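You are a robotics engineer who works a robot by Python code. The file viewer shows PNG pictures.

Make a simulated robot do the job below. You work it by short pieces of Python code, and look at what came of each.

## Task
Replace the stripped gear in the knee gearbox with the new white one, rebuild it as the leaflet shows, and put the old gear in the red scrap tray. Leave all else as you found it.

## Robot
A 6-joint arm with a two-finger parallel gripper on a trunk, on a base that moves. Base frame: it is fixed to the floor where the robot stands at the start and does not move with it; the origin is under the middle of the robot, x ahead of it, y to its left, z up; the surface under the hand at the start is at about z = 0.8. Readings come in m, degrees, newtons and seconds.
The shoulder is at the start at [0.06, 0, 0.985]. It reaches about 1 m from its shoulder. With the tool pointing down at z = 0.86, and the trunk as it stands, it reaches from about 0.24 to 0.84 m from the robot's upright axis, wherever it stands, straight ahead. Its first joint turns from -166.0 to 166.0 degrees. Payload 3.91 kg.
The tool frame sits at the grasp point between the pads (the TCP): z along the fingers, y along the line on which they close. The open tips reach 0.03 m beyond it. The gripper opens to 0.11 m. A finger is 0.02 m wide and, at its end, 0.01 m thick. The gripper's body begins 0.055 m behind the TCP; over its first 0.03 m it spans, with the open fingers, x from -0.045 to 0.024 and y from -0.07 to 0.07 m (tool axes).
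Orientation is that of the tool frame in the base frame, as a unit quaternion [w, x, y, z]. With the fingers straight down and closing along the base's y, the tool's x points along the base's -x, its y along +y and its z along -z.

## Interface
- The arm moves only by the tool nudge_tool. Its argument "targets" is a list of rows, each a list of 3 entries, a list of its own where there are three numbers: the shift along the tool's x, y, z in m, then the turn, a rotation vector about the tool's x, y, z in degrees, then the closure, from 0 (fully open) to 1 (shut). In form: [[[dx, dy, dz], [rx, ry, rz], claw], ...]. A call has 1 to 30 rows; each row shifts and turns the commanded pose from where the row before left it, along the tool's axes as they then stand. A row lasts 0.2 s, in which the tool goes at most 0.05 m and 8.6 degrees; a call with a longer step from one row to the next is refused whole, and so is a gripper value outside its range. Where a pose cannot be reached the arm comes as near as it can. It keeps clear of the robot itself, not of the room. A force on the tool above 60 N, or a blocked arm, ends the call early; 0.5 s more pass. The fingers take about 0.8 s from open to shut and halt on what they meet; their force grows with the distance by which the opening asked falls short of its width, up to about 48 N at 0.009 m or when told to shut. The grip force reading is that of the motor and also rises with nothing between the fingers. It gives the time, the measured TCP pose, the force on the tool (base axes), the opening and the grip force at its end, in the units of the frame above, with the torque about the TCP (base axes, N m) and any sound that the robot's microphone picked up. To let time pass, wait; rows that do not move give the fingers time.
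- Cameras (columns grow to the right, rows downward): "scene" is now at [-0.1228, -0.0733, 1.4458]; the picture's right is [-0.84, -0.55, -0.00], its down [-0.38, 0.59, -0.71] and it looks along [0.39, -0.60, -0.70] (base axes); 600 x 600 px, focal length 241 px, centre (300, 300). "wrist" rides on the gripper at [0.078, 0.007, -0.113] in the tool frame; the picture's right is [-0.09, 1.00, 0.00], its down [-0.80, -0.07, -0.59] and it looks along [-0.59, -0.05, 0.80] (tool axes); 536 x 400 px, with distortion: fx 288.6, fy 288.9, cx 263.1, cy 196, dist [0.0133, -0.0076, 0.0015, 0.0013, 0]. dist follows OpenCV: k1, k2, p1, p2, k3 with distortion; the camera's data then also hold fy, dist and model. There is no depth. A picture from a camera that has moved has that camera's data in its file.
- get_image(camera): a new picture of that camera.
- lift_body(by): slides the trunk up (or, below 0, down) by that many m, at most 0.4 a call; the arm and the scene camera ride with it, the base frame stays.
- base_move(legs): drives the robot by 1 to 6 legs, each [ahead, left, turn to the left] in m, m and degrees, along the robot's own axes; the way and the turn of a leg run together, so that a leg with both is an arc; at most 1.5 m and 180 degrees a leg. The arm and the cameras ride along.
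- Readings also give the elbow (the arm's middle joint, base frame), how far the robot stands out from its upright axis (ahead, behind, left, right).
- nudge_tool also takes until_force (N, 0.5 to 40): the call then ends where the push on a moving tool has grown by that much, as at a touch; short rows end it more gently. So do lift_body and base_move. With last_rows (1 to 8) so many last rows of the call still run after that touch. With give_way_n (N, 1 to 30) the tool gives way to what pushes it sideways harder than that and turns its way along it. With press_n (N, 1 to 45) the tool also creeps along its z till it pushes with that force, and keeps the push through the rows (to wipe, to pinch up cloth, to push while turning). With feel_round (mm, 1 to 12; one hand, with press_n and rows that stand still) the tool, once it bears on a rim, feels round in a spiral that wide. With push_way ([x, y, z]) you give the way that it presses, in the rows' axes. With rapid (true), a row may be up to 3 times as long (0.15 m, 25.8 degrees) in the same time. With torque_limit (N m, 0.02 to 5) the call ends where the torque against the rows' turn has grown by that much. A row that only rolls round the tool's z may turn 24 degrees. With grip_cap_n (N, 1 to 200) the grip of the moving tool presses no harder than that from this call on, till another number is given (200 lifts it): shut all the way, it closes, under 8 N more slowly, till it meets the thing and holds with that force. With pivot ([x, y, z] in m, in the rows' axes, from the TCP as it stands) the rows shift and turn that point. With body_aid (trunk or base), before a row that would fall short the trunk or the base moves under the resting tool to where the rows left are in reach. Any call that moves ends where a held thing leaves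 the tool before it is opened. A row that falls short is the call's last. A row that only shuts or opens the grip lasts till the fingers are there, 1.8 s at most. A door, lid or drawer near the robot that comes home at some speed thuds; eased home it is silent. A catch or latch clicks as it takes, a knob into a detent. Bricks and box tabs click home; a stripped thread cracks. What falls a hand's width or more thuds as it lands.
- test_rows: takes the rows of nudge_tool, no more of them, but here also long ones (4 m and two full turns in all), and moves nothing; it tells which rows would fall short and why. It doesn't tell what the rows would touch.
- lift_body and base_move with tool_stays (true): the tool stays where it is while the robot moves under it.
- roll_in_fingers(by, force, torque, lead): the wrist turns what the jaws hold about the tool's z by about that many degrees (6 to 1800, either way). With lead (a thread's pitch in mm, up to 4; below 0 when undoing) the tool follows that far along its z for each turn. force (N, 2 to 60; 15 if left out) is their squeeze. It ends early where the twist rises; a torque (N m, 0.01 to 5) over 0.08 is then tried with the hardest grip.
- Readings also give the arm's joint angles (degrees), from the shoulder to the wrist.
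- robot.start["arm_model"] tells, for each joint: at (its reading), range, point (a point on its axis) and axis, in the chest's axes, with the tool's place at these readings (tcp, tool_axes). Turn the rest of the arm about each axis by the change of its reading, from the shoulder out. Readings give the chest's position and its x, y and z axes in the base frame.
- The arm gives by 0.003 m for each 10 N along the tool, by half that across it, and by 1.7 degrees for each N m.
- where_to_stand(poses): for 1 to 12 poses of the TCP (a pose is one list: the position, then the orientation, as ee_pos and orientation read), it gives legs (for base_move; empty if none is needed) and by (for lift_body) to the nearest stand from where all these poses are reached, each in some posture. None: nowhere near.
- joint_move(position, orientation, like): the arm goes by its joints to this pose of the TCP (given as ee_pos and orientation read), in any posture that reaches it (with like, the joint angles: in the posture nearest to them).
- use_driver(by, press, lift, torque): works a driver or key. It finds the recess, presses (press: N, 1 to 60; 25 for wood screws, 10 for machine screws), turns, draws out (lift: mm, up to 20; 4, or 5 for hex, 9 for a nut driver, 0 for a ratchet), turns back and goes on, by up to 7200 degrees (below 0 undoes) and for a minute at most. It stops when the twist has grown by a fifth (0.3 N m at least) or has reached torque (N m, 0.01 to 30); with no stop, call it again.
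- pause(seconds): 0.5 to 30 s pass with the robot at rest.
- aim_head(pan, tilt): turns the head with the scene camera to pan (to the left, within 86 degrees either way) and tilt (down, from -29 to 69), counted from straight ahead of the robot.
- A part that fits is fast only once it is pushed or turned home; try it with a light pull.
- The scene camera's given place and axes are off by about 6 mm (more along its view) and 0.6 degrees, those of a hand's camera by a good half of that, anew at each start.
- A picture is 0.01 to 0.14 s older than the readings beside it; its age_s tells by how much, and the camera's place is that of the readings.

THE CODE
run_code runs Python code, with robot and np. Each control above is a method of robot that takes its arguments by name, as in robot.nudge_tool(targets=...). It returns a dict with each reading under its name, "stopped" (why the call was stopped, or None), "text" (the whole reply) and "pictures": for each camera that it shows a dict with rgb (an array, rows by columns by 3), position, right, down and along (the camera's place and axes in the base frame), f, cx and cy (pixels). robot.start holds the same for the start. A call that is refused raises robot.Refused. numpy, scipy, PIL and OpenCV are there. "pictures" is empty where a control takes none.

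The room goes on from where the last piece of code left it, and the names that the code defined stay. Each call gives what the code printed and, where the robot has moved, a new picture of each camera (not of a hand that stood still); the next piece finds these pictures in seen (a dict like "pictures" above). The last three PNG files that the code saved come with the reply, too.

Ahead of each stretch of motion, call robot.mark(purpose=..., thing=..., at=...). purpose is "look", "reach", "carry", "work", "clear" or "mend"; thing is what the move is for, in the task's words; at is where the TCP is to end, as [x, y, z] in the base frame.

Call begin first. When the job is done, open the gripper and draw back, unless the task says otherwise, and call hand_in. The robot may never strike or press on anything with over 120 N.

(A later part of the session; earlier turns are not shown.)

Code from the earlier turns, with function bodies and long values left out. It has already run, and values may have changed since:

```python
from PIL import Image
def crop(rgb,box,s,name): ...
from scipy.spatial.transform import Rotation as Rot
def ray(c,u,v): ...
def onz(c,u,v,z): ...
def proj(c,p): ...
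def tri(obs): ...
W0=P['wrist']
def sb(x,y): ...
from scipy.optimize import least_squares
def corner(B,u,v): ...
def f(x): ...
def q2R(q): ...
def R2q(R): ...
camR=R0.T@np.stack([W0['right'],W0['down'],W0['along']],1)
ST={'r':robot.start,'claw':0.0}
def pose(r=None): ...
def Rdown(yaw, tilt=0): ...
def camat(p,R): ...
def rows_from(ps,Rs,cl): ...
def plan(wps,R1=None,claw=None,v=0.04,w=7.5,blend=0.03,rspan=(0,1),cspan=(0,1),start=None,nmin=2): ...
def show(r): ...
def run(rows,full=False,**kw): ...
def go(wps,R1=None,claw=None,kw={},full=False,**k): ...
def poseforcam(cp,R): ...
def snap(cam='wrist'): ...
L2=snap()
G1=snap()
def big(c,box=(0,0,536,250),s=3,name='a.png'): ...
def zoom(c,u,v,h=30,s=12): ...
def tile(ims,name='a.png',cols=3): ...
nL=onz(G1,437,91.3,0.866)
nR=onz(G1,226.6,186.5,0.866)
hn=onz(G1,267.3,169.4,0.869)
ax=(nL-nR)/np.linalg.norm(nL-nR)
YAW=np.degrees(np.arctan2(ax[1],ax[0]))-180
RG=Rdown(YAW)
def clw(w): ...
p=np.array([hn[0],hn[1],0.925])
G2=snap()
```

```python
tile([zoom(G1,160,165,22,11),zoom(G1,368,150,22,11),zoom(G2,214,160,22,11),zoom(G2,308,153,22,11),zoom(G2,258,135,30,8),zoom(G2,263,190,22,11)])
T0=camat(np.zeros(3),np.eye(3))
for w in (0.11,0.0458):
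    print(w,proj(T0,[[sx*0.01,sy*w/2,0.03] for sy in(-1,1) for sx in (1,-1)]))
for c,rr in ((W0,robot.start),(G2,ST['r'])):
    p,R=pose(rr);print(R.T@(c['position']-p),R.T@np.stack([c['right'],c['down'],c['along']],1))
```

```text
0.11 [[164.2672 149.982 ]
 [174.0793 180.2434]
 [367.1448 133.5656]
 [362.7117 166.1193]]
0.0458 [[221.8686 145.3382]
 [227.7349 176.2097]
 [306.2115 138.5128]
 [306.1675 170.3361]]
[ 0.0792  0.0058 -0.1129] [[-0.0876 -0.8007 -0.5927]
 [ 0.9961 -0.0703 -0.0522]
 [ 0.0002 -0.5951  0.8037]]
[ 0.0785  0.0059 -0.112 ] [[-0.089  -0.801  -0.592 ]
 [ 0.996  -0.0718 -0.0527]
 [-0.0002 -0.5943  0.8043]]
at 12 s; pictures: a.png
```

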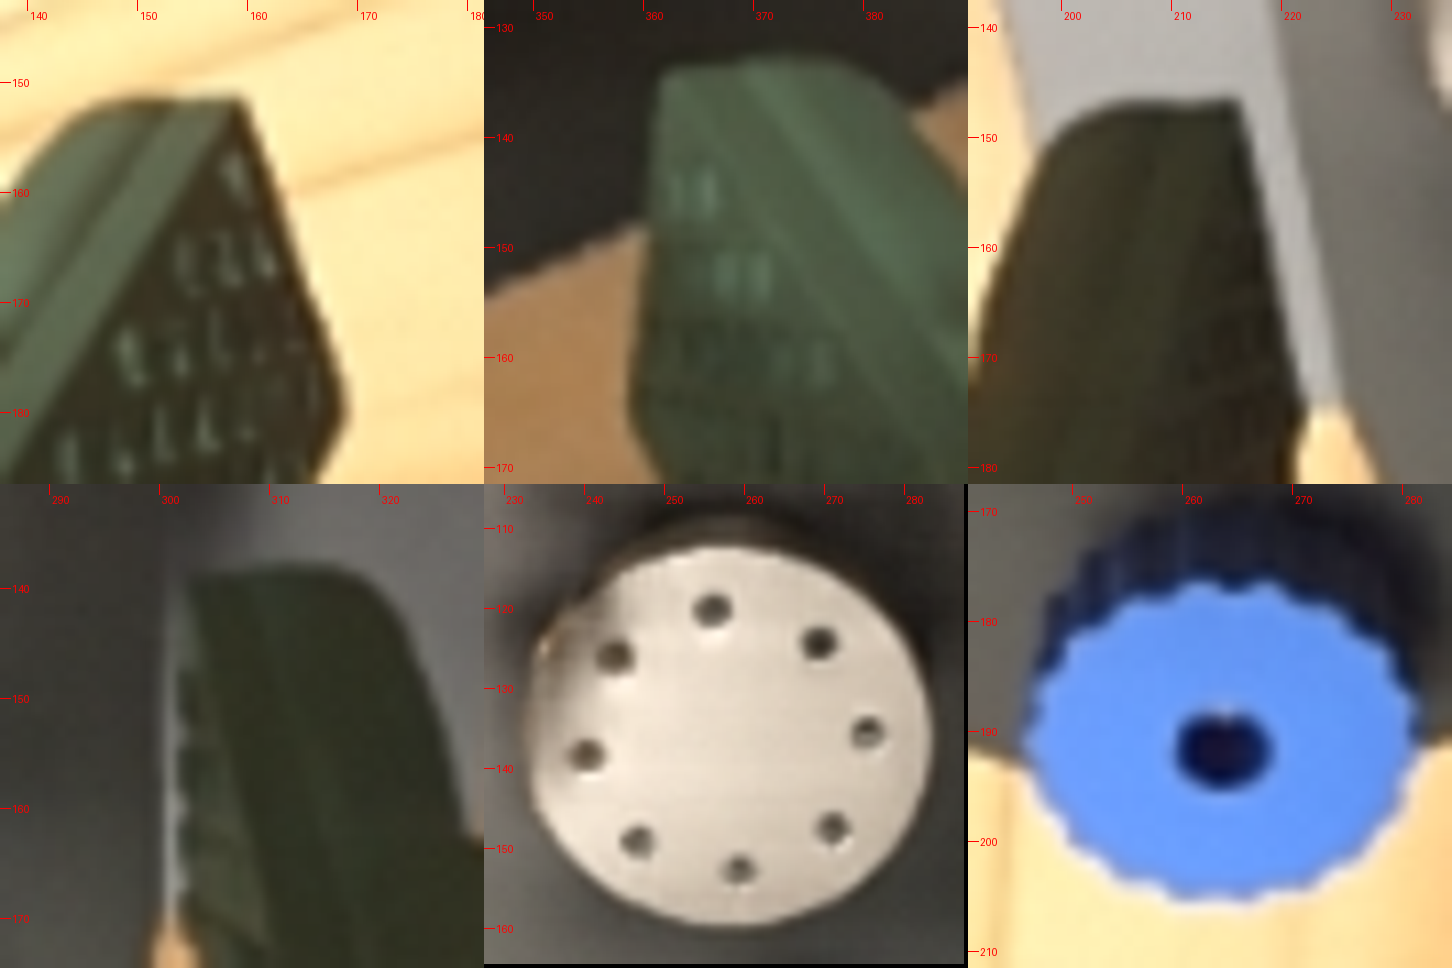

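```python
for i in range(3):
    g=robot.get_image(camera='wrist');c=g['pictures']['wrist']
    print(list(g.keys()) if i==0 else '', g.get('ee_pos'),g.get('orientation'),c['position'],c['along'],c['right'])
print(g['text'])
print(G2['position'],seen['wrist']['position'],ST['r']['pictures'].keys())
```

```text
['stopped', 'text', 'taken', 'pictures'] None None [ 0.2938 -0.5884  1.0376] [-0.4796 -0.3435 -0.8075] [ 0.5873 -0.8093 -0.0045]
 None None [ 0.2938 -0.5884  1.0376] [-0.4796 -0.3435 -0.8075] [ 0.5873 -0.8093 -0.0045]
 None None [ 0.2938 -0.5884  1.0376] [-0.4796 -0.3435 -0.8075] [ 0.5873 -0.8093 -0.0045]
taken
[ 0.2938 -0.5884  1.0376] [ 0.2938 -0.5884  1.0376] dict_keys([])
at 12 s; pictures: none, as the robot has not moved
```

```python
camP0=np.array([0.0785,0.0063,-0.1127])
U,_,Vt=np.linalg.svd(camR);camR0=U@Vt
def toolof(c):
    M=np.stack([c['right'],c['down'],c['along']],1);U,_,Vt=np.linalg.svd(M);R=(U@Vt)@camR0.T
    return np.array(c['position'])-R@camP0,R
def mkcam(p,R,x):
    M=R@camR0@Rot.from_rotvec(x[3:6]).as_matrix()
    return dict(position=p+R@(camP0+x[:3]),right=M[:,0],down=M[:,1],along=M[:,2],f=W0['f'],fy=W0['fy'],cx=W0['cx'],cy=W0['cy'],dist=W0['dist'])
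PIC={'W0':W0,'L2':L2,'G1':G1,'G2':G2}
OBS=[('nL','W0',58.2,149.0),('nL','G1',437,91.3),('nR','L2',521.8,221),('nR','G1',225.7,186.5),('nR','G2',263.7,191.7),
('hn','G1',267.1,169.6),('hn','G2',257.8,136.9),('h1','W0',8.3,106.4),('h1','G1',358,117.5),('h2','G1',325.7,132.6),('h2','G2',248.6,23),('h3','G1',295.5,146.5),('h3','G2',253.9,79.7)]
FING=[(0.11,-1,1,159.7,151.3),(0.11,-1,-1,169.5,180.5),(0.11,1,1,361.7,134),(0.11,1,-1,358.3,165.5),(0.0458,-1,1,216.2,146.6),(0.0458,-1,-1,222.5,175.5),(0.0458,1,1,302,139),(0.0458,1,-1,301.7,169.5)]
def BA(verbose=True,extra=None):
    names=sorted({o[0] for o in OBS});pics=sorted({o[1] for o in OBS});TP={k:toolof(PIC[k]) for k in pics}
    X0=[tri([(PIC[k],u,v) for n,k,u,v in OBS if n==m])[0] for m in names]
    def unpack(x):
        pts={n:x[9+3*i:12+3*i] for i,n in enumerate(names)};o=9+3*len(names)
        dp={k:x[o+6*i:o+6*i+6] for i,k in enumerate(pics)};return pts,dp
    def res(x):
        pts,dp=unpack(x);out=[]
        cams={k:mkcam(TP[k][0]+dp[k][:3],Rot.from_rotvec(dp[k][3:]).as_matrix()@TP[k][1],x) for k in pics}
        for n,k,u,v in OBS: out+=list((proj(cams[k],pts[n])-[u,v])/0.4)
        c=mkcam(np.zeros(3),np.eye(3),x)
        for w,sy,sx,u,v in FING: out+=list((proj(c,[sx*(0.01+x[6]),sy*(w/2+x[7]),0.03+x[8]])-[u,v])/(0.5 if sx>0 else 1.2))
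        out+=list(x[:3]/0.003)+list(x[3:6]/0.006)+[x[6]/0.001,x[7]/0.001,x[8]/0.0007]
        for k in pics: out+=list(dp[k][:3]/0.0004)+list(dp[k][3:]/0.0012)
        if 'nL' in pts: out.append((pts['nL'][2]-pts['nR'][2])/0.0004)
        if 'h1' in pts: out+= [(pts['h1'][2]-pts['h2'][2])/0.0003,(pts['h3'][2]-pts['h2'][2])/0.0003]
        if extra: out+=extra(pts)
        return np.array(out)
    s=least_squares(res,np.r_[np.zeros(9),np.ravel(X0),np.zeros(6*len(pics))],x_scale=0.001)
    pts,dp=unpack(s.x);cov=np.linalg.inv(s.jac.T@s.jac);sd=np.sqrt(np.diag(cov))
    if verbose:
        print('mount',s.x[:3],np.degrees(s.x[3:6]),'fing',s.x[6:9],'sd',sd[:3],'cost',s.cost)
        for i,n in enumerate(names): print(n,pts[n],sd[9+3*i:12+3*i])
        print(np.round(s.fun[:2*len(OBS)+2*len(FING)],1))
    return s.x[:6],pts
MX,PT=BA()
def cal(c):
    d=mkcam(*toolof(c),MX);d['rgb']=c['rgb'];return d
print(toolof(G2)[0],toolof(G1)[0],toolof(W0)[0])
```

```text
mount [ 0.0012  0.0025 -0.0018] [ 0.0897 -0.1002  0.2236] fing [-0.0003  0.0006  0.0001] sd [0.0009 0.0004 0.0009] cost 4.4228737925861985
h1 [ 0.3006 -0.5726  0.8548] [0.0005 0.0006 0.0013]
h2 [ 0.2777 -0.5921  0.8548] [0.0004 0.0005 0.0013]
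h3 [ 0.2549 -0.6114  0.8549] [0.0004 0.0005 0.0013]
hn [ 0.2323 -0.6307  0.8729] [0.0005 0.0006 0.0014]
nL [ 0.3452 -0.5352  0.8692] [0.0005 0.0006 0.0013]
nR [ 0.1983 -0.6598  0.8692] [0.0005 0.0006 0.0013]
[-0.   0.6 -0.4 -0.3 -0.1 -0.1  0.9 -0.8  0.1  0.9  0.2 -0.2  0.1  0.2
  0.1 -0.6  0.5  0.3 -0.4  0.3 -0.1 -0.2 -0.6  0.4 -0.1 -0.5 -0.2 -0.1
 -0.  -0.3  0.3  0.1 -0.1 -0.2  0.3 -0.3 -0.   0.4 -0.5  0.3  0.4  0.1]
[ 0.2307 -0.6343  0.9244] [ 0.2149 -0.5762  0.9845] [ 0.3042 -0.3162  1.0293]
at 12 s; pictures: none, as the robot has not moved
```

```python
ax=PT['nL']-PT['nR'];ax[2]=0;ax/=np.linalg.norm(ax);ay=np.array([-ax[1],ax[0],0]);Z=np.array([0,0,1.])
YAW=np.degrees(np.arctan2(ax[1],ax[0]))-180;RG=Rdown(YAW);print(YAW,ax,ay)
LOG=[]
def upd(r):
    c=snap();ST['r']=r;ST['c']=c;pc,Rc=toolof(c);pr=np.array(r['ee_pos'],float)
    ST['p']=(pc+pr)/2 if np.linalg.norm(pc-pr)<0.002 else pc;ST['R']=Rc;LOG.append((r,c))
    return c
def pose(r=None):
    if r is not None: return np.array(r['ee_pos'],float),q2R(r['orientation'])
    return ST['p'].copy(),ST['R'].copy()
def loc(p): 
    d=np.array(p)-O; return np.array([d@ax,d@ay,p[2]])*1000
def wl(a,b,z): return np.array([O[0],O[1],0])+ax*a/1000+ay*b/1000+Z*z/1000
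O=PT['hn'].copy()
def show(r):
    pc=toolof(ST['c'])[0]
    print('t',r['t'],'loc',np.round(loc(r['ee_pos']),1),np.round(loc(pc),1),'rot',np.round(Rot.from_matrix(RG.T@ST['R']).as_rotvec(degrees=True),2),'F',np.round([np.dot(r['ft_force'],k) for k in (ax,ay,Z)],1),'T',np.round([np.dot(r['wrist_torque'],k) for k in (ax,ay,Z)],2),'w',r['width'],'g',r['grip_force'],'stop',r['stopped'])
    std=('t:','ee_pos','orientation','ft_force','wrist_torque','width','grip_force','joint','elbow','trunk','robot x','stands','chest','head')
    for l in r['text'].split('\n'):
        if not l.startswith(std): print('  >>',l)
def run(rows,full=False,**kw):
    for i in range(0,len(rows),30):
        r=robot.nudge_tool(targets=rows[i:i+30],**kw); ST['claw']=rows[i:i+30][-1][2]
        if r['stopped']: break
    upd(r);show(r)
    if full: print(r['text'])
    return r
def still(claw=None,n=1): return [[[0,0,0],[0,0,0],ST['claw'] if claw is None else claw] for _ in range(n)]
def mark(pu,th,p): robot.mark(purpose=pu,thing=th,at=[round(float(x),4) for x in p])
upd(ST['r'])
for k in PT: print(k,np.round(loc(PT[k]),1))
p=wl(0,0,892);mark('reach','white horn',p)
r=go([p],RG,v=0.015)
H1=ST['c'];big(H1,(160,60,380,240),5)
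```

```text
-139.675799587639 [0.7624 0.6471 0.    ] [-0.6471  0.7624  0.    ]
h1 [ 89.7   0.2 854.8]
h2 [ 59.6   0.1 854.8]
h3 [ 29.7   0.1 854.9]
hn [  0.    0.  872.9]
nL [147.9  -0.2 869.2]
nR [-44.7  -0.2 869.2]
t 12.7 loc [  0.8  -1.  893.4] [  0.9  -0.1 892.8] rot [-0.29 -0.26  0.03] F [ 0.5 -1.6 -0.2] T [0. 0. 0.] w 0.0458 g 0.1 stop None
at 13 s; pictures: scene, wrist, a.png
```

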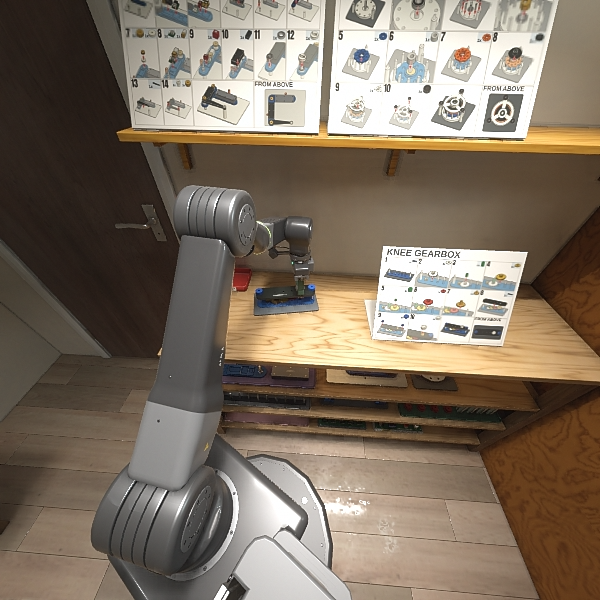

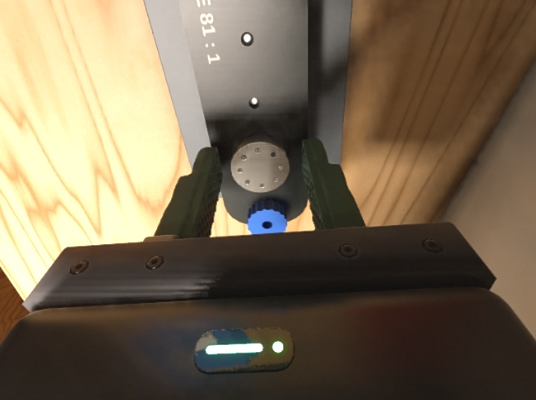

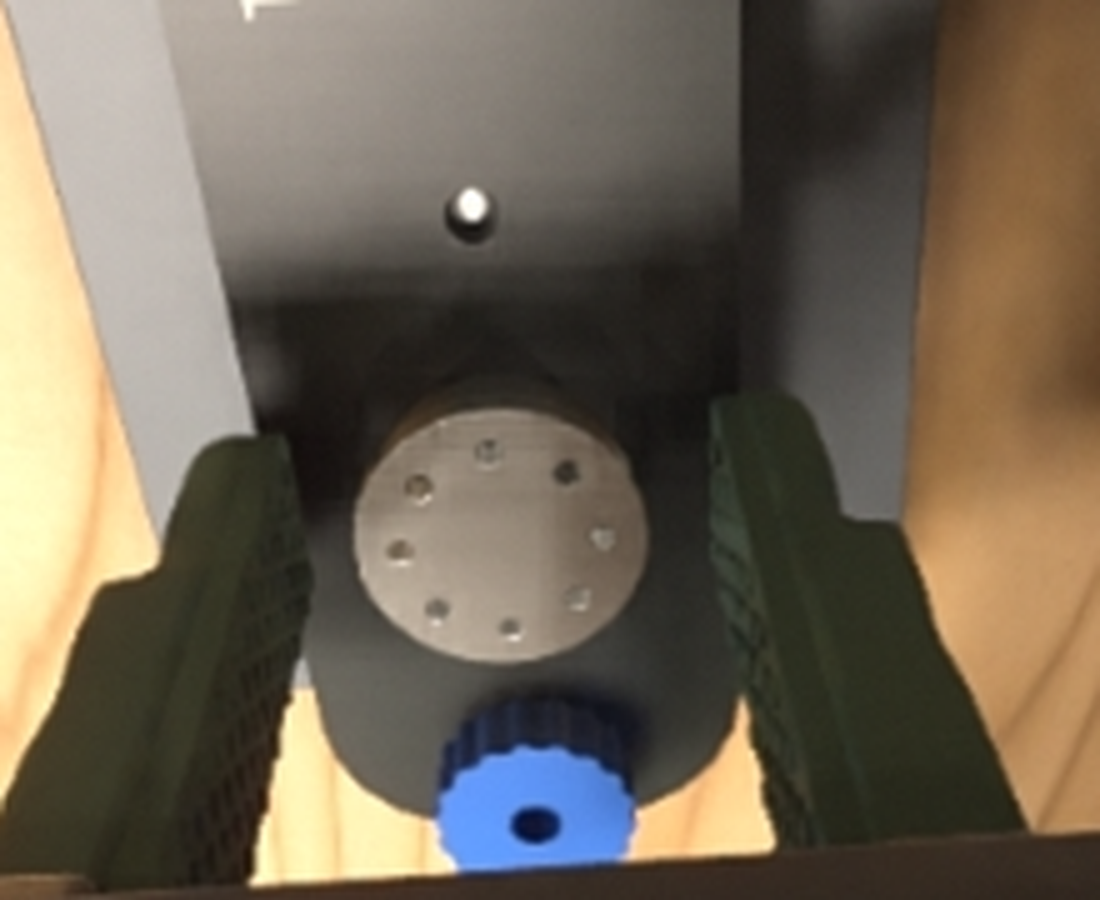

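```python
PIC['H1']=H1
OBS+=[('hn','H1',259.7,167.6),('nR','H1',266.7,224.5),('h3','H1',253.7,102.8),('h2','H1',246.6,39.0)]
MX,PT=BA()
for k in PT: print(k,np.round(loc(PT[k]),1))
print('G2 rot',Rot.from_matrix(RG.T@toolof(G2)[1]).as_rotvec(degrees=True))
def intool(c,u,v,zt):
    cc=mkcam(np.zeros(3),np.eye(3),MX);o,d=ray(cc,u,v);return (o+d*(zt/1000-o[2])/d[2])*1000
print(intool(H1,259.7,167.6,20))
```

```text
mount [ 0.001   0.0024 -0.0018] [ 0.163  -0.0781  0.2156] fing [-0.0003  0.0006  0.0001] sd [0.0008 0.0004 0.0009] cost 5.614096994767395
h1 [ 0.3005 -0.5724  0.8548] [0.0005 0.0006 0.0012]
h2 [ 0.2777 -0.5919  0.8548] [0.0003 0.0004 0.0012]
h3 [ 0.2548 -0.6113  0.8548] [0.0004 0.0004 0.0012]
hn [ 0.2323 -0.6307  0.8723] [0.0004 0.0005 0.0013]
nL [ 0.3452 -0.535   0.869 ] [0.0005 0.0006 0.0013]
nR [ 0.1984 -0.6596  0.8689] [0.0005 0.0005 0.0012]
[ 0.1  0.7 -0.5 -0.2 -0.1 -0.   0.9 -0.8  0.1  0.8  0.2 -0.4  0.4 -0.3
  0.  -0.6  0.5  0.3 -0.2  0.2 -0.4 -0.3 -0.7  0.5 -0.3 -0.1 -0.2  0.5
 -0.   0.2  0.2 -0.5  0.2  0.2 -0.3 -0.1 -0.1 -0.3  0.3  0.1 -0.1 -0.2
  0.3 -0.3 -0.   0.4 -0.5  0.3  0.4  0.1]
h1 [ 89.8   0.4 854.8]
h2 [ 59.7   0.3 854.8]
h3 [ 29.8   0.3 854.8]
hn [  0.1   0.  872.3]
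nL [148.   -0.1 869. ]
nR [-44.6  -0.1 868.9]
G2 rot [ 0.217   0.383  -0.6643]
[-0.0308 -0.3093 20.    ]
at 13 s; pictures: none, as the robot has not moved
```

```python
mark('work','white horn',wl(0,0,912))
r=run(still(1.0),grip_cap_n=30)
PK={}
PK['horn']=(pose(),ST['c'])
r=run([[[0,0,-0.004],[0,0,0],1.0]]*5,until_force=20)
big(ST['c'],(160,60,380,240),5)
```

```text
t 13.9 loc [  0.4  -1.2 893.7] [ -1.1  -1.5 894.3] rot [-0.02 -0.33  0.13] F [-1.6  0.9 -0.3] T [0.03 0.03 0.  ] w 0.0308 g 27.3 stop None
  >> mean force: [-0.89, 0.01, 0.2]
t 15.4 loc [  1.7  -0.3 913.1] [  0.1   0.6 911.6] rot [-0.06 -0.2   0.11] F [ 0.2 -0.4  0.2] T [ 0.02 -0.01  0.  ] w 0.0308 g 26.8 stop None
  >> heard: pop
at 15 s; pictures: scene, wrist, a.png
```

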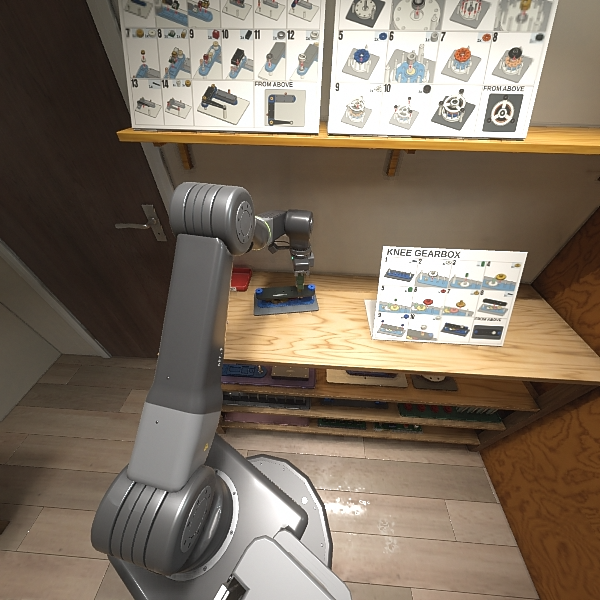

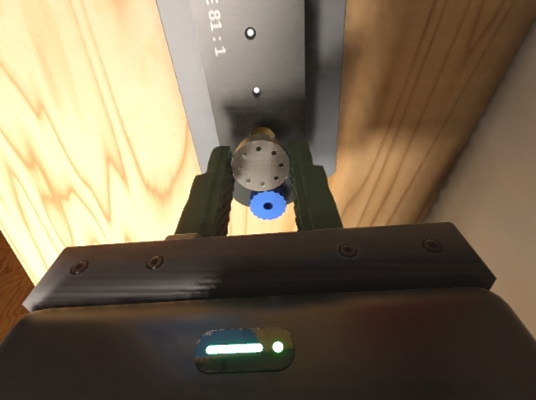

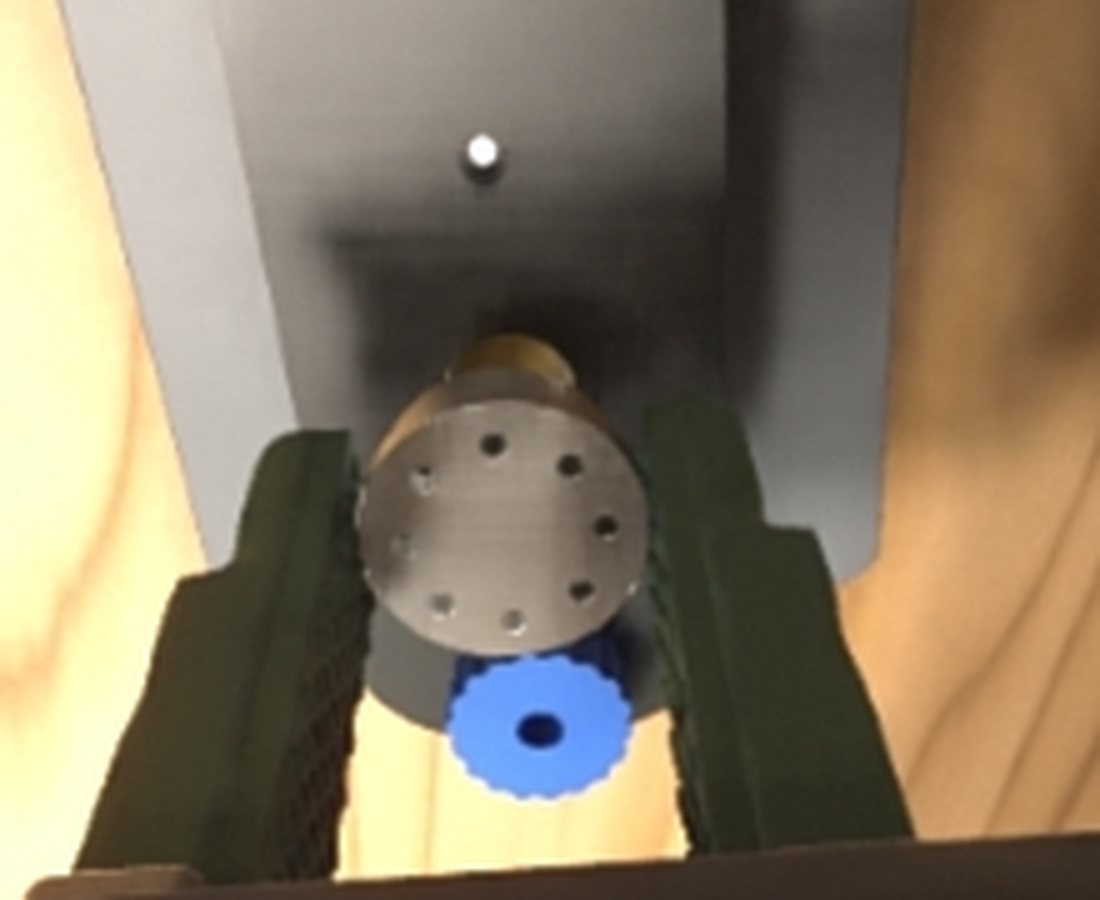

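```python
# pose filter: follow the rows, blend in the noisy readings
KF={'p':wl(0.5,-0.4,912.8),'R':RG@Rot.from_rotvec([-0.1,-0.25,0.08],degrees=True).as_matrix(),'P':np.ones(3)*0.3e-3**2,'Q':0.08**2}
def pose(r=None):
    if r is not None: return np.array(r['ee_pos'],float),q2R(r['orientation'])
    return KF['p'].copy(),KF['R'].copy()
def kfstep(rows,r,c,loose):
    p,R=pose();L=0
    for d,rv,_ in rows:
        p=p+R@np.array(d);R=R@Rot.from_rotvec(rv,degrees=True).as_matrix();L+=np.linalg.norm(d)
    pc,Rc=toolof(c);pr,Rr=pose(r)
    Pv=KF['P']+(0.1e-3+L*1e-3)**2;Q=KF['Q']+0.03**2
    if loose: Pv=Pv+np.array([0.2e-3,0.2e-3,0.05])**2 if loose==1 else Pv+0.01**2;Q+=(0.05 if loose==1 else 1)**2
    zm=(pc+pr)/2;inn=zm-p
    if np.abs(inn[:2]).max()>0.0022 or (abs(inn[2])>0.0022 and not loose): print('  (off by',np.round(inn*1000,1),')');Pv=Pv+inn**2
    K=Pv/(Pv+0.5e-3**2);KF['p']=p+K*inn;KF['P']=(1-K)*Pv
    dr=(Rot.from_matrix(R.T@Rc).as_rotvec()+Rot.from_matrix(R.T@Rr).as_rotvec())/2
    if np.degrees(np.linalg.norm(dr))>0.9: Q+=1
    k=Q/(Q+0.14**2);KF['R']=R@Rot.from_rotvec(dr*k).as_matrix();KF['Q']=(1-k)*Q
def show(r):
    pc=toolof(ST['c'])[0]
    print('t',r['t'],'est',np.round(loc(KF['p']),1),'meas',np.round(loc((pc+r['ee_pos'])/2),1),'rot',np.round(Rot.from_matrix(RG.T@KF['R']).as_rotvec(degrees=True),2),'F',np.round([np.dot(r['ft_force'],k) for k in (ax,ay,Z)],1),'T',np.round([np.dot(r['wrist_torque'],k) for k in (ax,ay,Z)],2),'w',r['width'],'g',r['grip_force'],'stop',r['stopped'])
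    std=('t:','ee_pos','orientation','ft_force','wrist_torque','width','grip_force','joint','elbow','trunk','robot x','stands','chest','head')
    for l in r['text'].split('\n'):
        if not l.startswith(std): print('  >>',l)
def run(rows,full=False,**kw):
    assert len(rows)<=30,len(rows)
    r=robot.nudge_tool(targets=rows,**kw); ST['claw']=rows[-1][2]
    c=snap();ST['r']=r;ST['c']=c
    loose=2 if any(k in kw for k in('feel_round','give_way_n')) else (1 if (r['stopped'] or 'press_n' in kw) else 0)
    kfstep(rows,r,c,loose);c['kf']=pose();c['w']=r['width'];LOG.append((r,c));show(r)
    if full: print(r['text'])
    return r
def down(dist,step=0.0015,f=2.5,**kw):
    n=int(np.ceil(dist/step));p,R=pose();d=R.T@(-Z*dist/n)
    return run([[[float(x) for x in d],[0,0,0],ST['claw']] for _ in range(n)],until_force=f,**kw)
SPOT={'nutR':(-95,108),'horn':(-55,108),'gold':(-5,108),'red':(50,108),'short':(92,108),'yellow':(134,108),'long':(176,108),'nutL':(210,108)}
a,b=SPOT['horn'];mark('carry','white horn',wl(a,b,836))
r=go([wl(-8,25,918),wl(a,b,905),wl(a,b,846)],RG,blend=0.04)
r=down(0.02)
big(ST['c'],(160,60,380,240),5)
```

```text
t 17.0 est [-55.9 108.3 845.4] meas [-57.2 108.8 844.6] rot [ 0.   -0.02  0.02] F [ 0.4 -0.2 -0.1] T [-0.   -0.04  0.04] w 0.0308 g 27.0 stop None
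t 19.8 est [-55.2 108.5 831.8] meas [-54.1 108.8 831.8] rot [ 0.   -0.02  0.04] F [-1.1 -0.2  0.1] T [ 0.   -0.01 -0.02] w 0.0308 g 27.2 stop stopped in row 12: the force on the tool changed by as much as was asked; the commanded pose now lies on the row's line, as far along as the tool got
  >> stopped in row 12: the force on the tool changed by as much as was asked; the commanded pose now lies on the row's line, as far along as the tool got
at 20 s; pictures: scene, wrist, a.png
```

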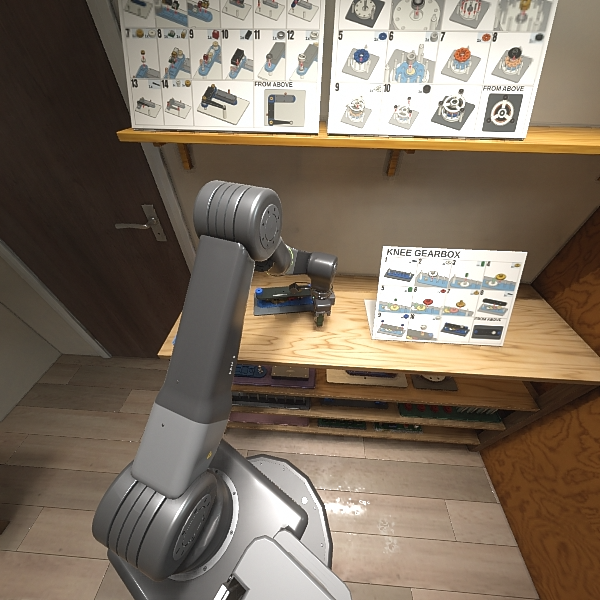

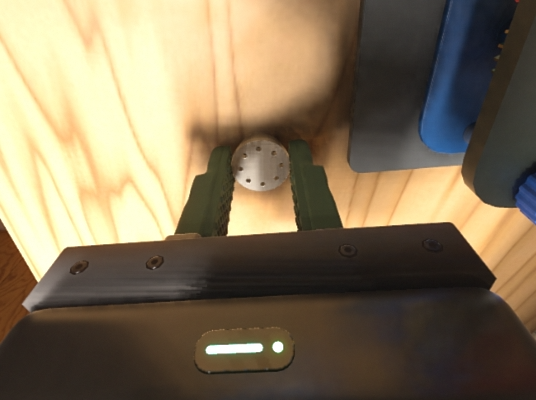

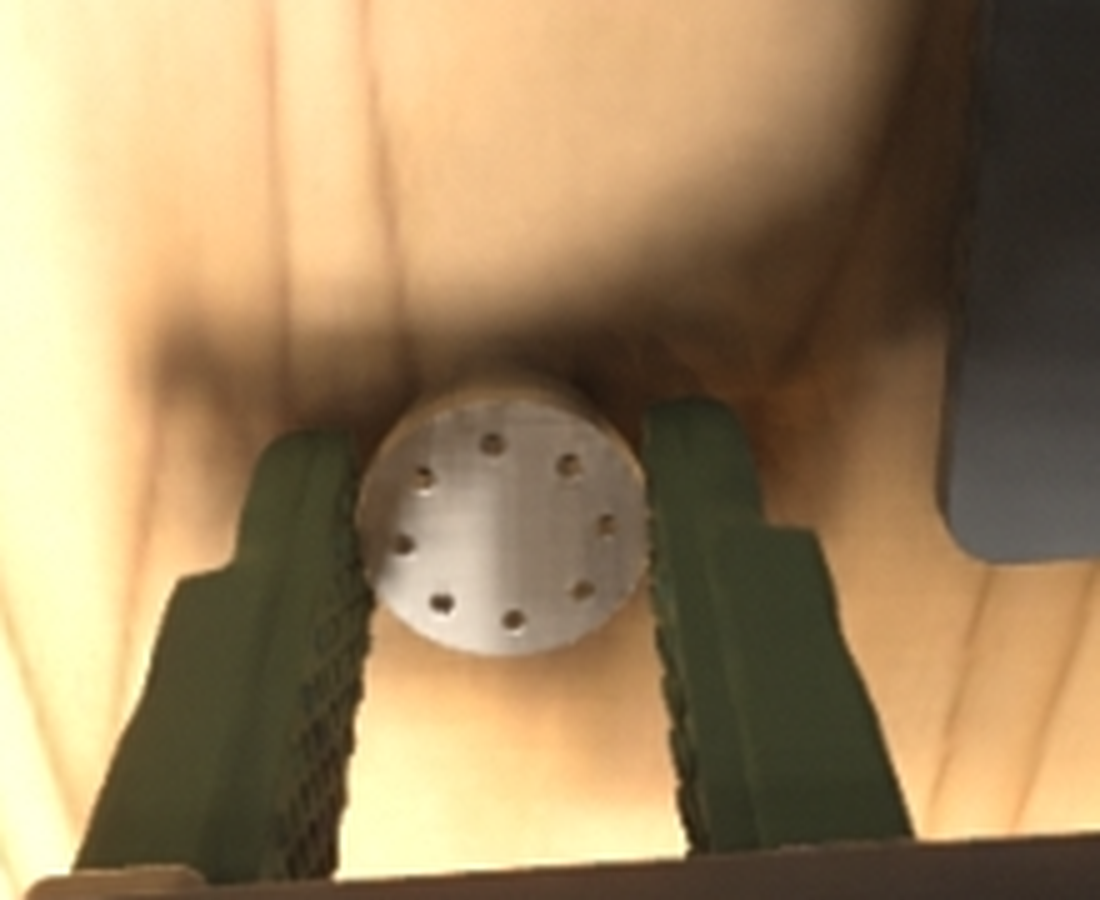

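```python
PL={}
PL['horn']=(pose(),ST['c'])
def opento(w): return still(clw(w))
a,b=SPOT['horn']
mark('clear','white horn',wl(a,b,870))
r=run(opento(0.041))
PL['horn_open']=(pose(),ST['c'])
p=wl(-44.6,-0.1,887.5);mark('reach','blue cap at the output end',p)
r=go([wl(a,b,912),wl(-44.6,-0.1,925),p],RG,blend=0.035)
big(ST['c'],(160,60,380,240),5)
```

```text
t 20.6 est [-54.9 108.5 831.7] meas [-54.2 108.5 831.6] rot [ 0.01 -0.02  0.05] F [-0.5 -0.1 -0.5] T [0. 0. 0.] w 0.0407 g 0.1 stop None
  >> mean force: [0.41, 0.07, -0.08]
  (off by [-0.6 -2.4  1.3] )
t 22.4 est [-46.4  -1.6 888.6] meas [-46.6  -1.5 888.8] rot [0.02 0.01 0.03] F [-0.6  0.  -0.7] T [-0.03 -0.01  0.02] w 0.0407 g 0.0 stop None
at 22 s; pictures: scene, wrist, a.png
```

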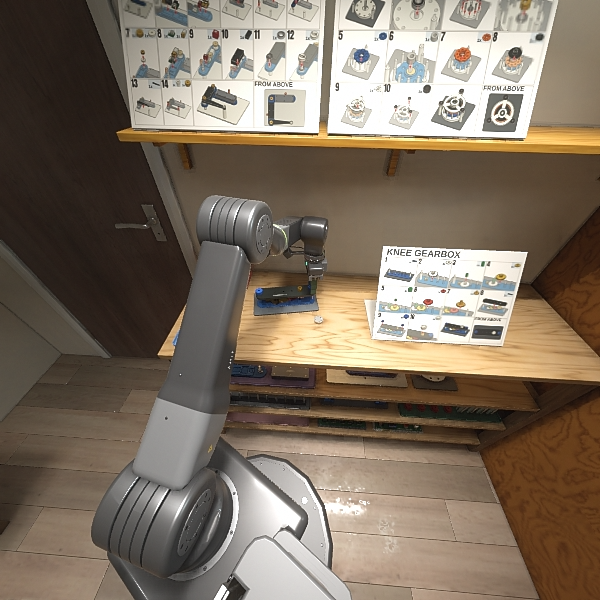

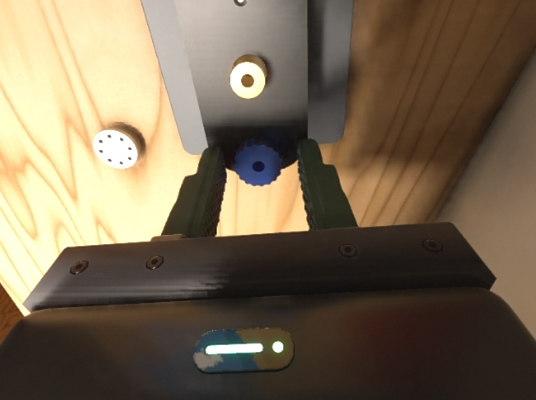

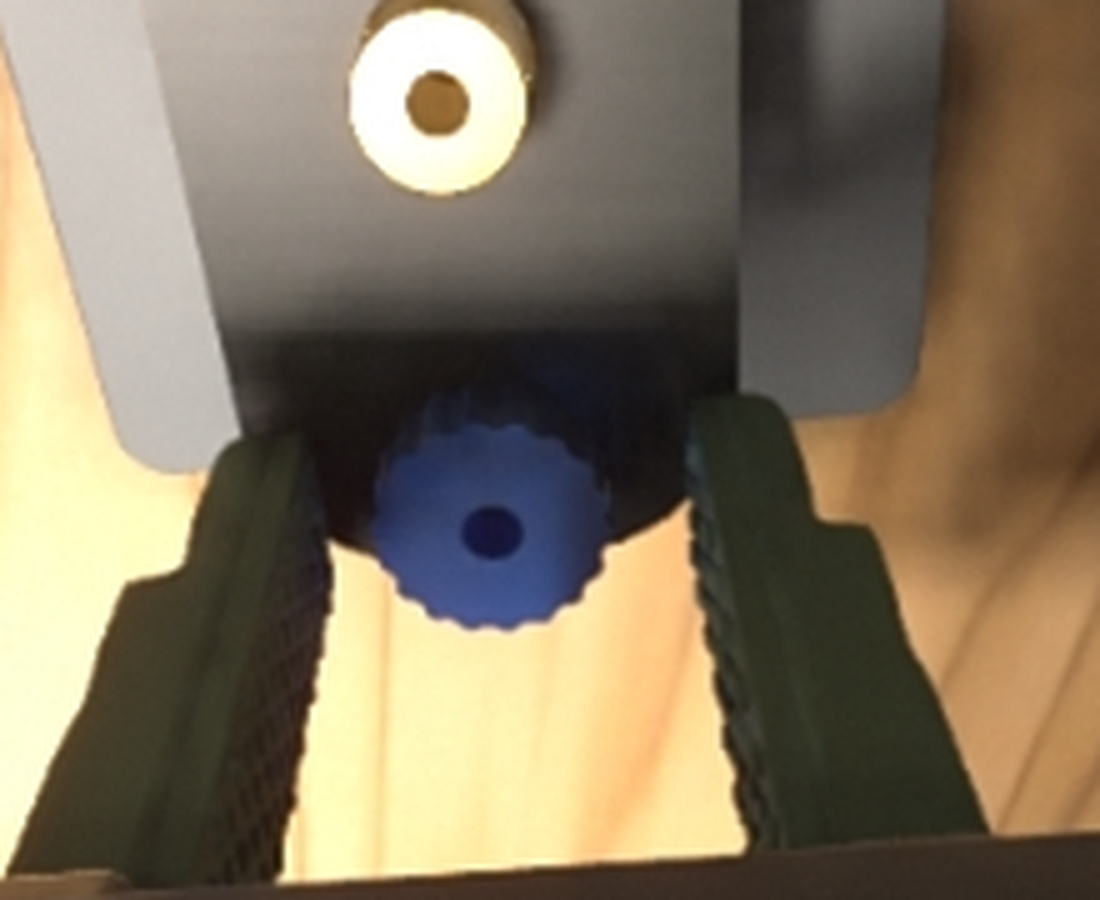

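```python
c=ST['c'];PIC['N1']=c
OBS+=[('nR','N1',258.1,165.9),('h3','N1',239.8,1.5)]
OBS.pop()
d=intool(c,258.1,165.9,19.5);print(d)
cc=cal(c);print('hub',loc(onz(cc,247.1,80.2,0.869)),'nut',loc(onz(cc,258.1,165.9,0.869)))
mark('work','blue cap at the output end',wl(-44.6,0,905))
r=run([[[d[0]/1000,d[1]/1000,0.0005],[0,0,0],ST['claw']]]+still(1.0),grip_cap_n=30)
PK['nutR']=(pose(),ST['c'])
r=run([[[0,0,-0.004],[0,0,0],1.0]]*5,until_force=18)
big(ST['c'],(160,60,380,240),5)
```

```text
[ 1.3923 -1.0259 19.5   ]
hub [ -0.9752   1.07   869.    ] nut [-45.1858   0.7673 869.    ]
t 23.9 est [-44.6  -0.4 888.5] meas [-44.1  -0.4 889. ] rot [-0.01  0.03  0.05] F [ 1.9 -1.3  0.1] T [ 0.07  0.06 -0.01] w 0.0249 g 26.6 stop None
  (off by [ 2.6  1.7 -5.3] )
t 25.4 est [-41.7  -0.9 903.3] meas [-41.5  -0.8 903.2] rot [-0.01  0.1   0.05] F [  5.8   0.6 -10.9] T [-0.07 -0.1   0.03] w 0.0249 g 27.4 stop None
at 25 s; pictures: scene, wrist, a.png
```

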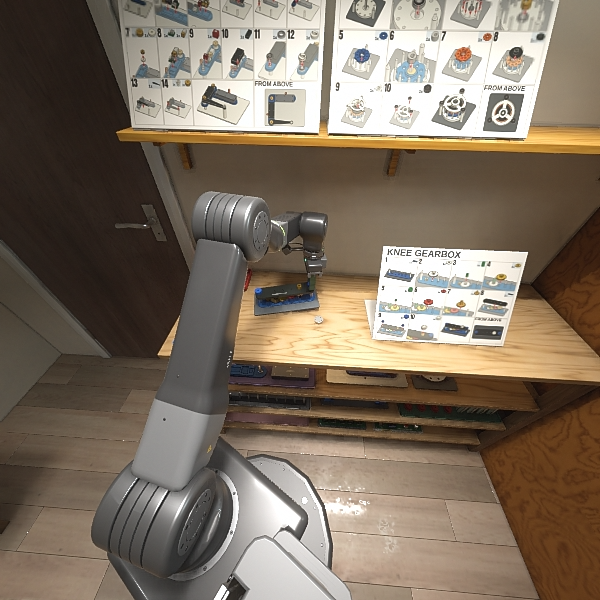

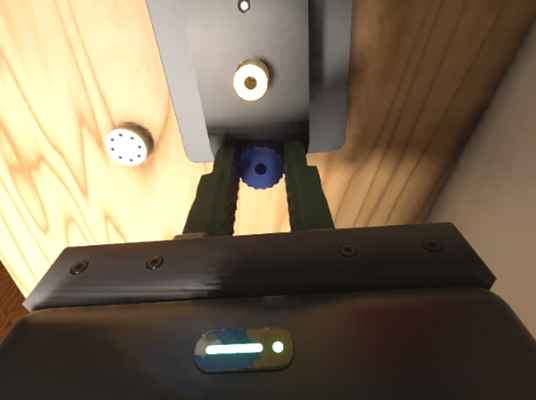

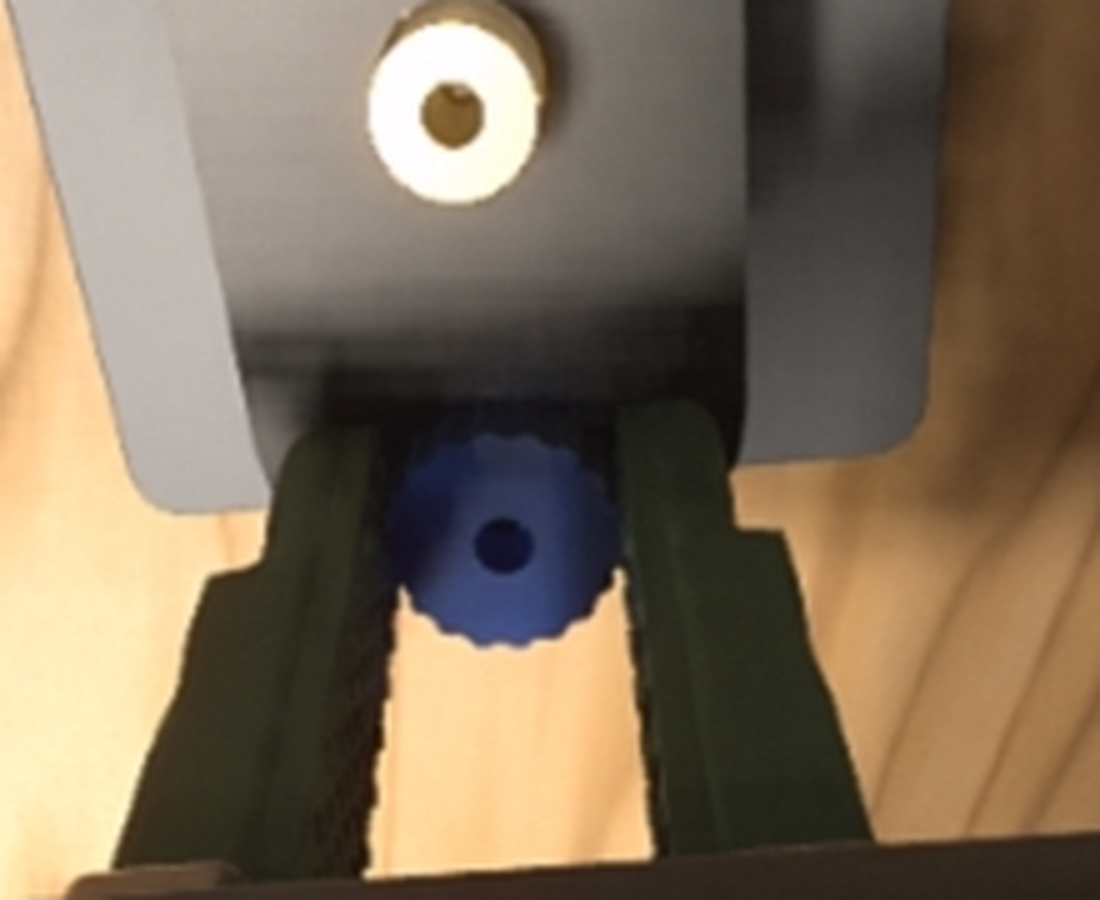

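```python
mark('mend','knee gearbox',wl(-44.6,0,888.5))
r=run([[[0,0,d],[0,0,0],1.0] for d in (0.004,0.004,0.004,0.003,0.002,0.0015,0.001,0.0005)]+still(1.0,2),full=True)
big(ST['c'],(160,60,380,240),5)
```

```text
(off by [-3.9 -0.7  6.1] )
t 27.5 est [-44.9   1.2 889.3] meas [-45.1   1.1 889.3] rot [-0.05  0.04  0.08] F [-6.4 -0.2 -7.2] T [-0.06  0.09  0.01] w 0.0249 g 26.8 stop None
  >> mean force: [-4.29, -3.99, -7.51]
t: 27.5
ee_pos: [0.1973, -0.6592, 0.8901]
orientation: [0.002, 0.939, 0.343, -0.001]
ft_force: [-4.8, -4.3, -7.2]
mean force: [-4.29, -3.99, -7.51]
wrist_torque: [-0.11, 0.03, 0.01]
width: 0.0249
grip_force: 26.8
joint angles: [72.5, 58.2, 0.0, 49.7, -0.2, 71.8, 67.4]
elbow: [0.1599, -0.3212, 1.2557]
joints allow a turn about the tool's z of: [100.0, -240.0]
trunk travel left (down, up): [-0.4, 0.14]
robot x, y, heading: [-0.0014, -0.0027, 0.1]
stands out: [0.308, 0.28, 0.28, 0.718]
chest position: [-0.0009, -0.0032, 0.9854]
chest axes: [[1.0, -0.0002, 0.0001], [0.0002, 1.0, 0.0034], [-0.0001, -0.0034, 1.0]]
head pan, tilt: [-56.9, 44.3]
at 28 s; pictures: scene, wrist, a.png
```

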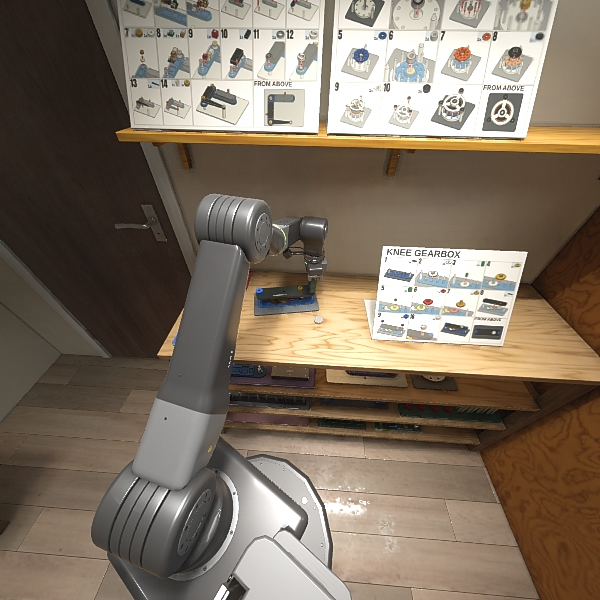

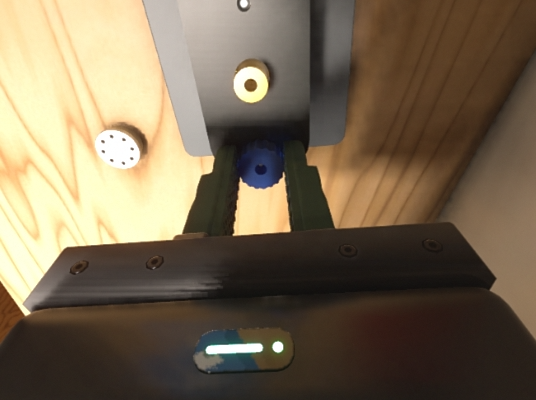

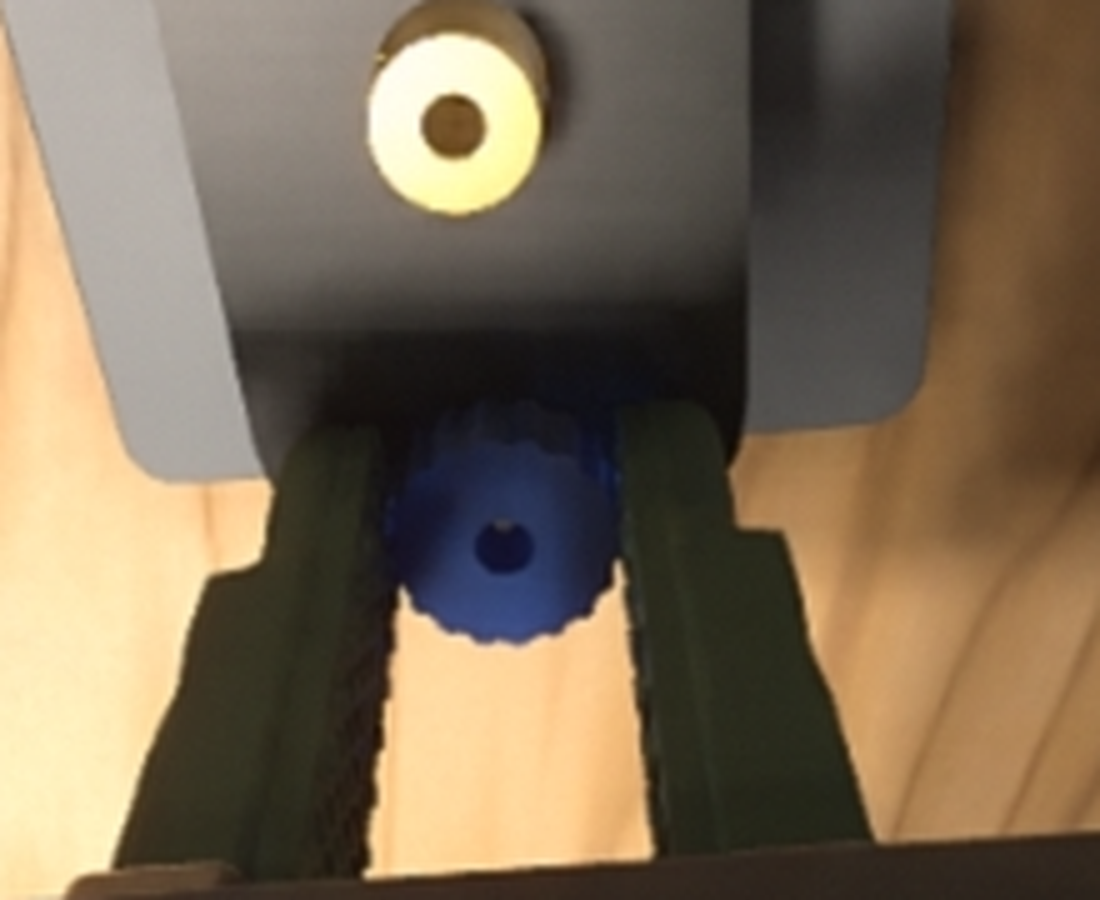

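```python
def shift(da=0,db=0,dz=0,rz=0,claw=None,n=1):
    p,R=pose();rows=[]
    for i in range(n):
        d=R.T@(ax*da+ay*db+Z*dz)/1000/n
        rows.append([[float(x) for x in d],[0,0,rz/n],ST['claw'] if claw is None else claw]);R=R@Rot.from_rotvec([0,0,rz/n],degrees=True).as_matrix()
    return rows
mark('work','blue thumb nut at the output end',wl(-45.6,1,887.5))
r=run(shift(-1.0,0,-1.8)+still(n=2))
N2=ST['c']
r=run(shift(rz=-90,n=7)+still(n=2),torque_limit=0.45)
big(ST['c'],(160,60,380,240),5)
```

```text
t 28.2 est [-45.5   1.1 888.3] meas [-45.1   1.1 889.1] rot [-0.08 -0.    0.1 ] F [-3.8  0.9 -4.1] T [ 0.05  0.11 -0.04] w 0.0249 g 27.0 stop None
  >> mean force: [-3.19, -2.99, -4.94]
t 30.1 est [-45.5   1.3 888.7] meas [-45.3   1.7 889.5] rot [ -0.07  -0.08 -89.89] F [-3.1  3.5 -3.8] T [ 0.04 -0.02 -0.02] w 0.0249 g 27.1 stop None
  >> mean force: [-4.51, 0.59, -3.91]
at 30 s; pictures: scene, wrist, a.png
```

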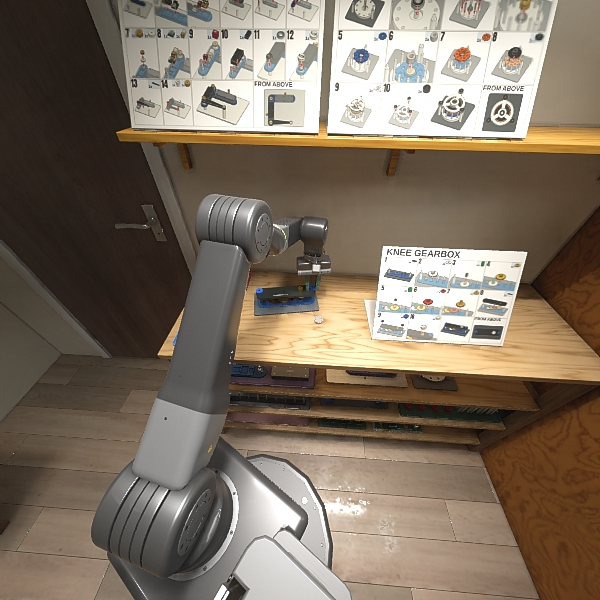

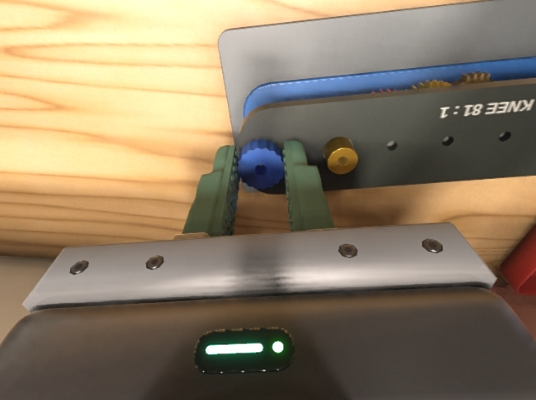

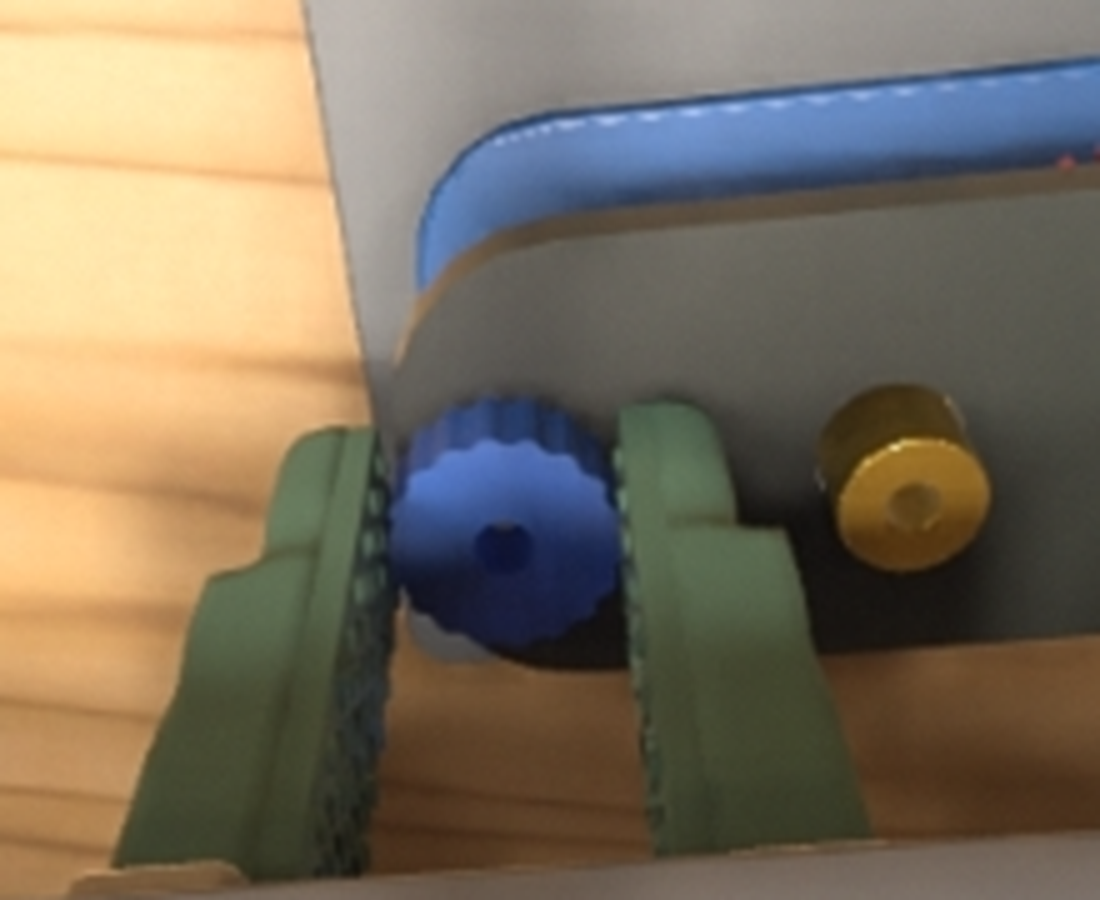

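```python
PIC['N3']=ST['c']
r=run(shift(rz=-140,n=7)+still(n=3),torque_limit=0.45,full=True)
big(ST['c'],(160,60,380,240),5)
```

```text
t 32.2 est [-45.9   1.1 889. ] meas [-47.    0.5 889.7] rot [ -0.14   0.12 130.07] F [-3.9  2.1 -2.3] T [-0.   -0.05 -0.03] w 0.0249 g 26.8 stop None
  >> mean force: [-2.86, -1.54, -1.58]
t: 32.2
ee_pos: [0.1965, -0.6601, 0.8898]
orientation: [0.002, 0.71, -0.704, 0.003]
ft_force: [-4.3, -0.9, -2.3]
mean force: [-2.86, -1.54, -1.58]
wrist_torque: [0.03, -0.04, -0.03]
width: 0.0249
grip_force: 26.8
joint angles: [72.6, 58.3, 0.0, 49.4, -0.1, 71.8, -163.0]
elbow: [0.1612, -0.325, 1.2517]
joints allow a turn about the tool's z of: [330.0, -10.0]
trunk travel left (down, up): [-0.4, 0.14]
robot x, y, heading: [-0.0014, -0.0027, 0.1]
stands out: [0.307, 0.28, 0.28, 0.763]
chest position: [-0.0007, -0.0032, 0.9854]
chest axes: [[1.0, 0.0, 0.0001], [0.0, 1.0, 0.0027], [-0.0001, -0.0027, 1.0]]
head pan, tilt: [-56.9, 44.3]
at 32 s; pictures: scene, wrist, a.png
```

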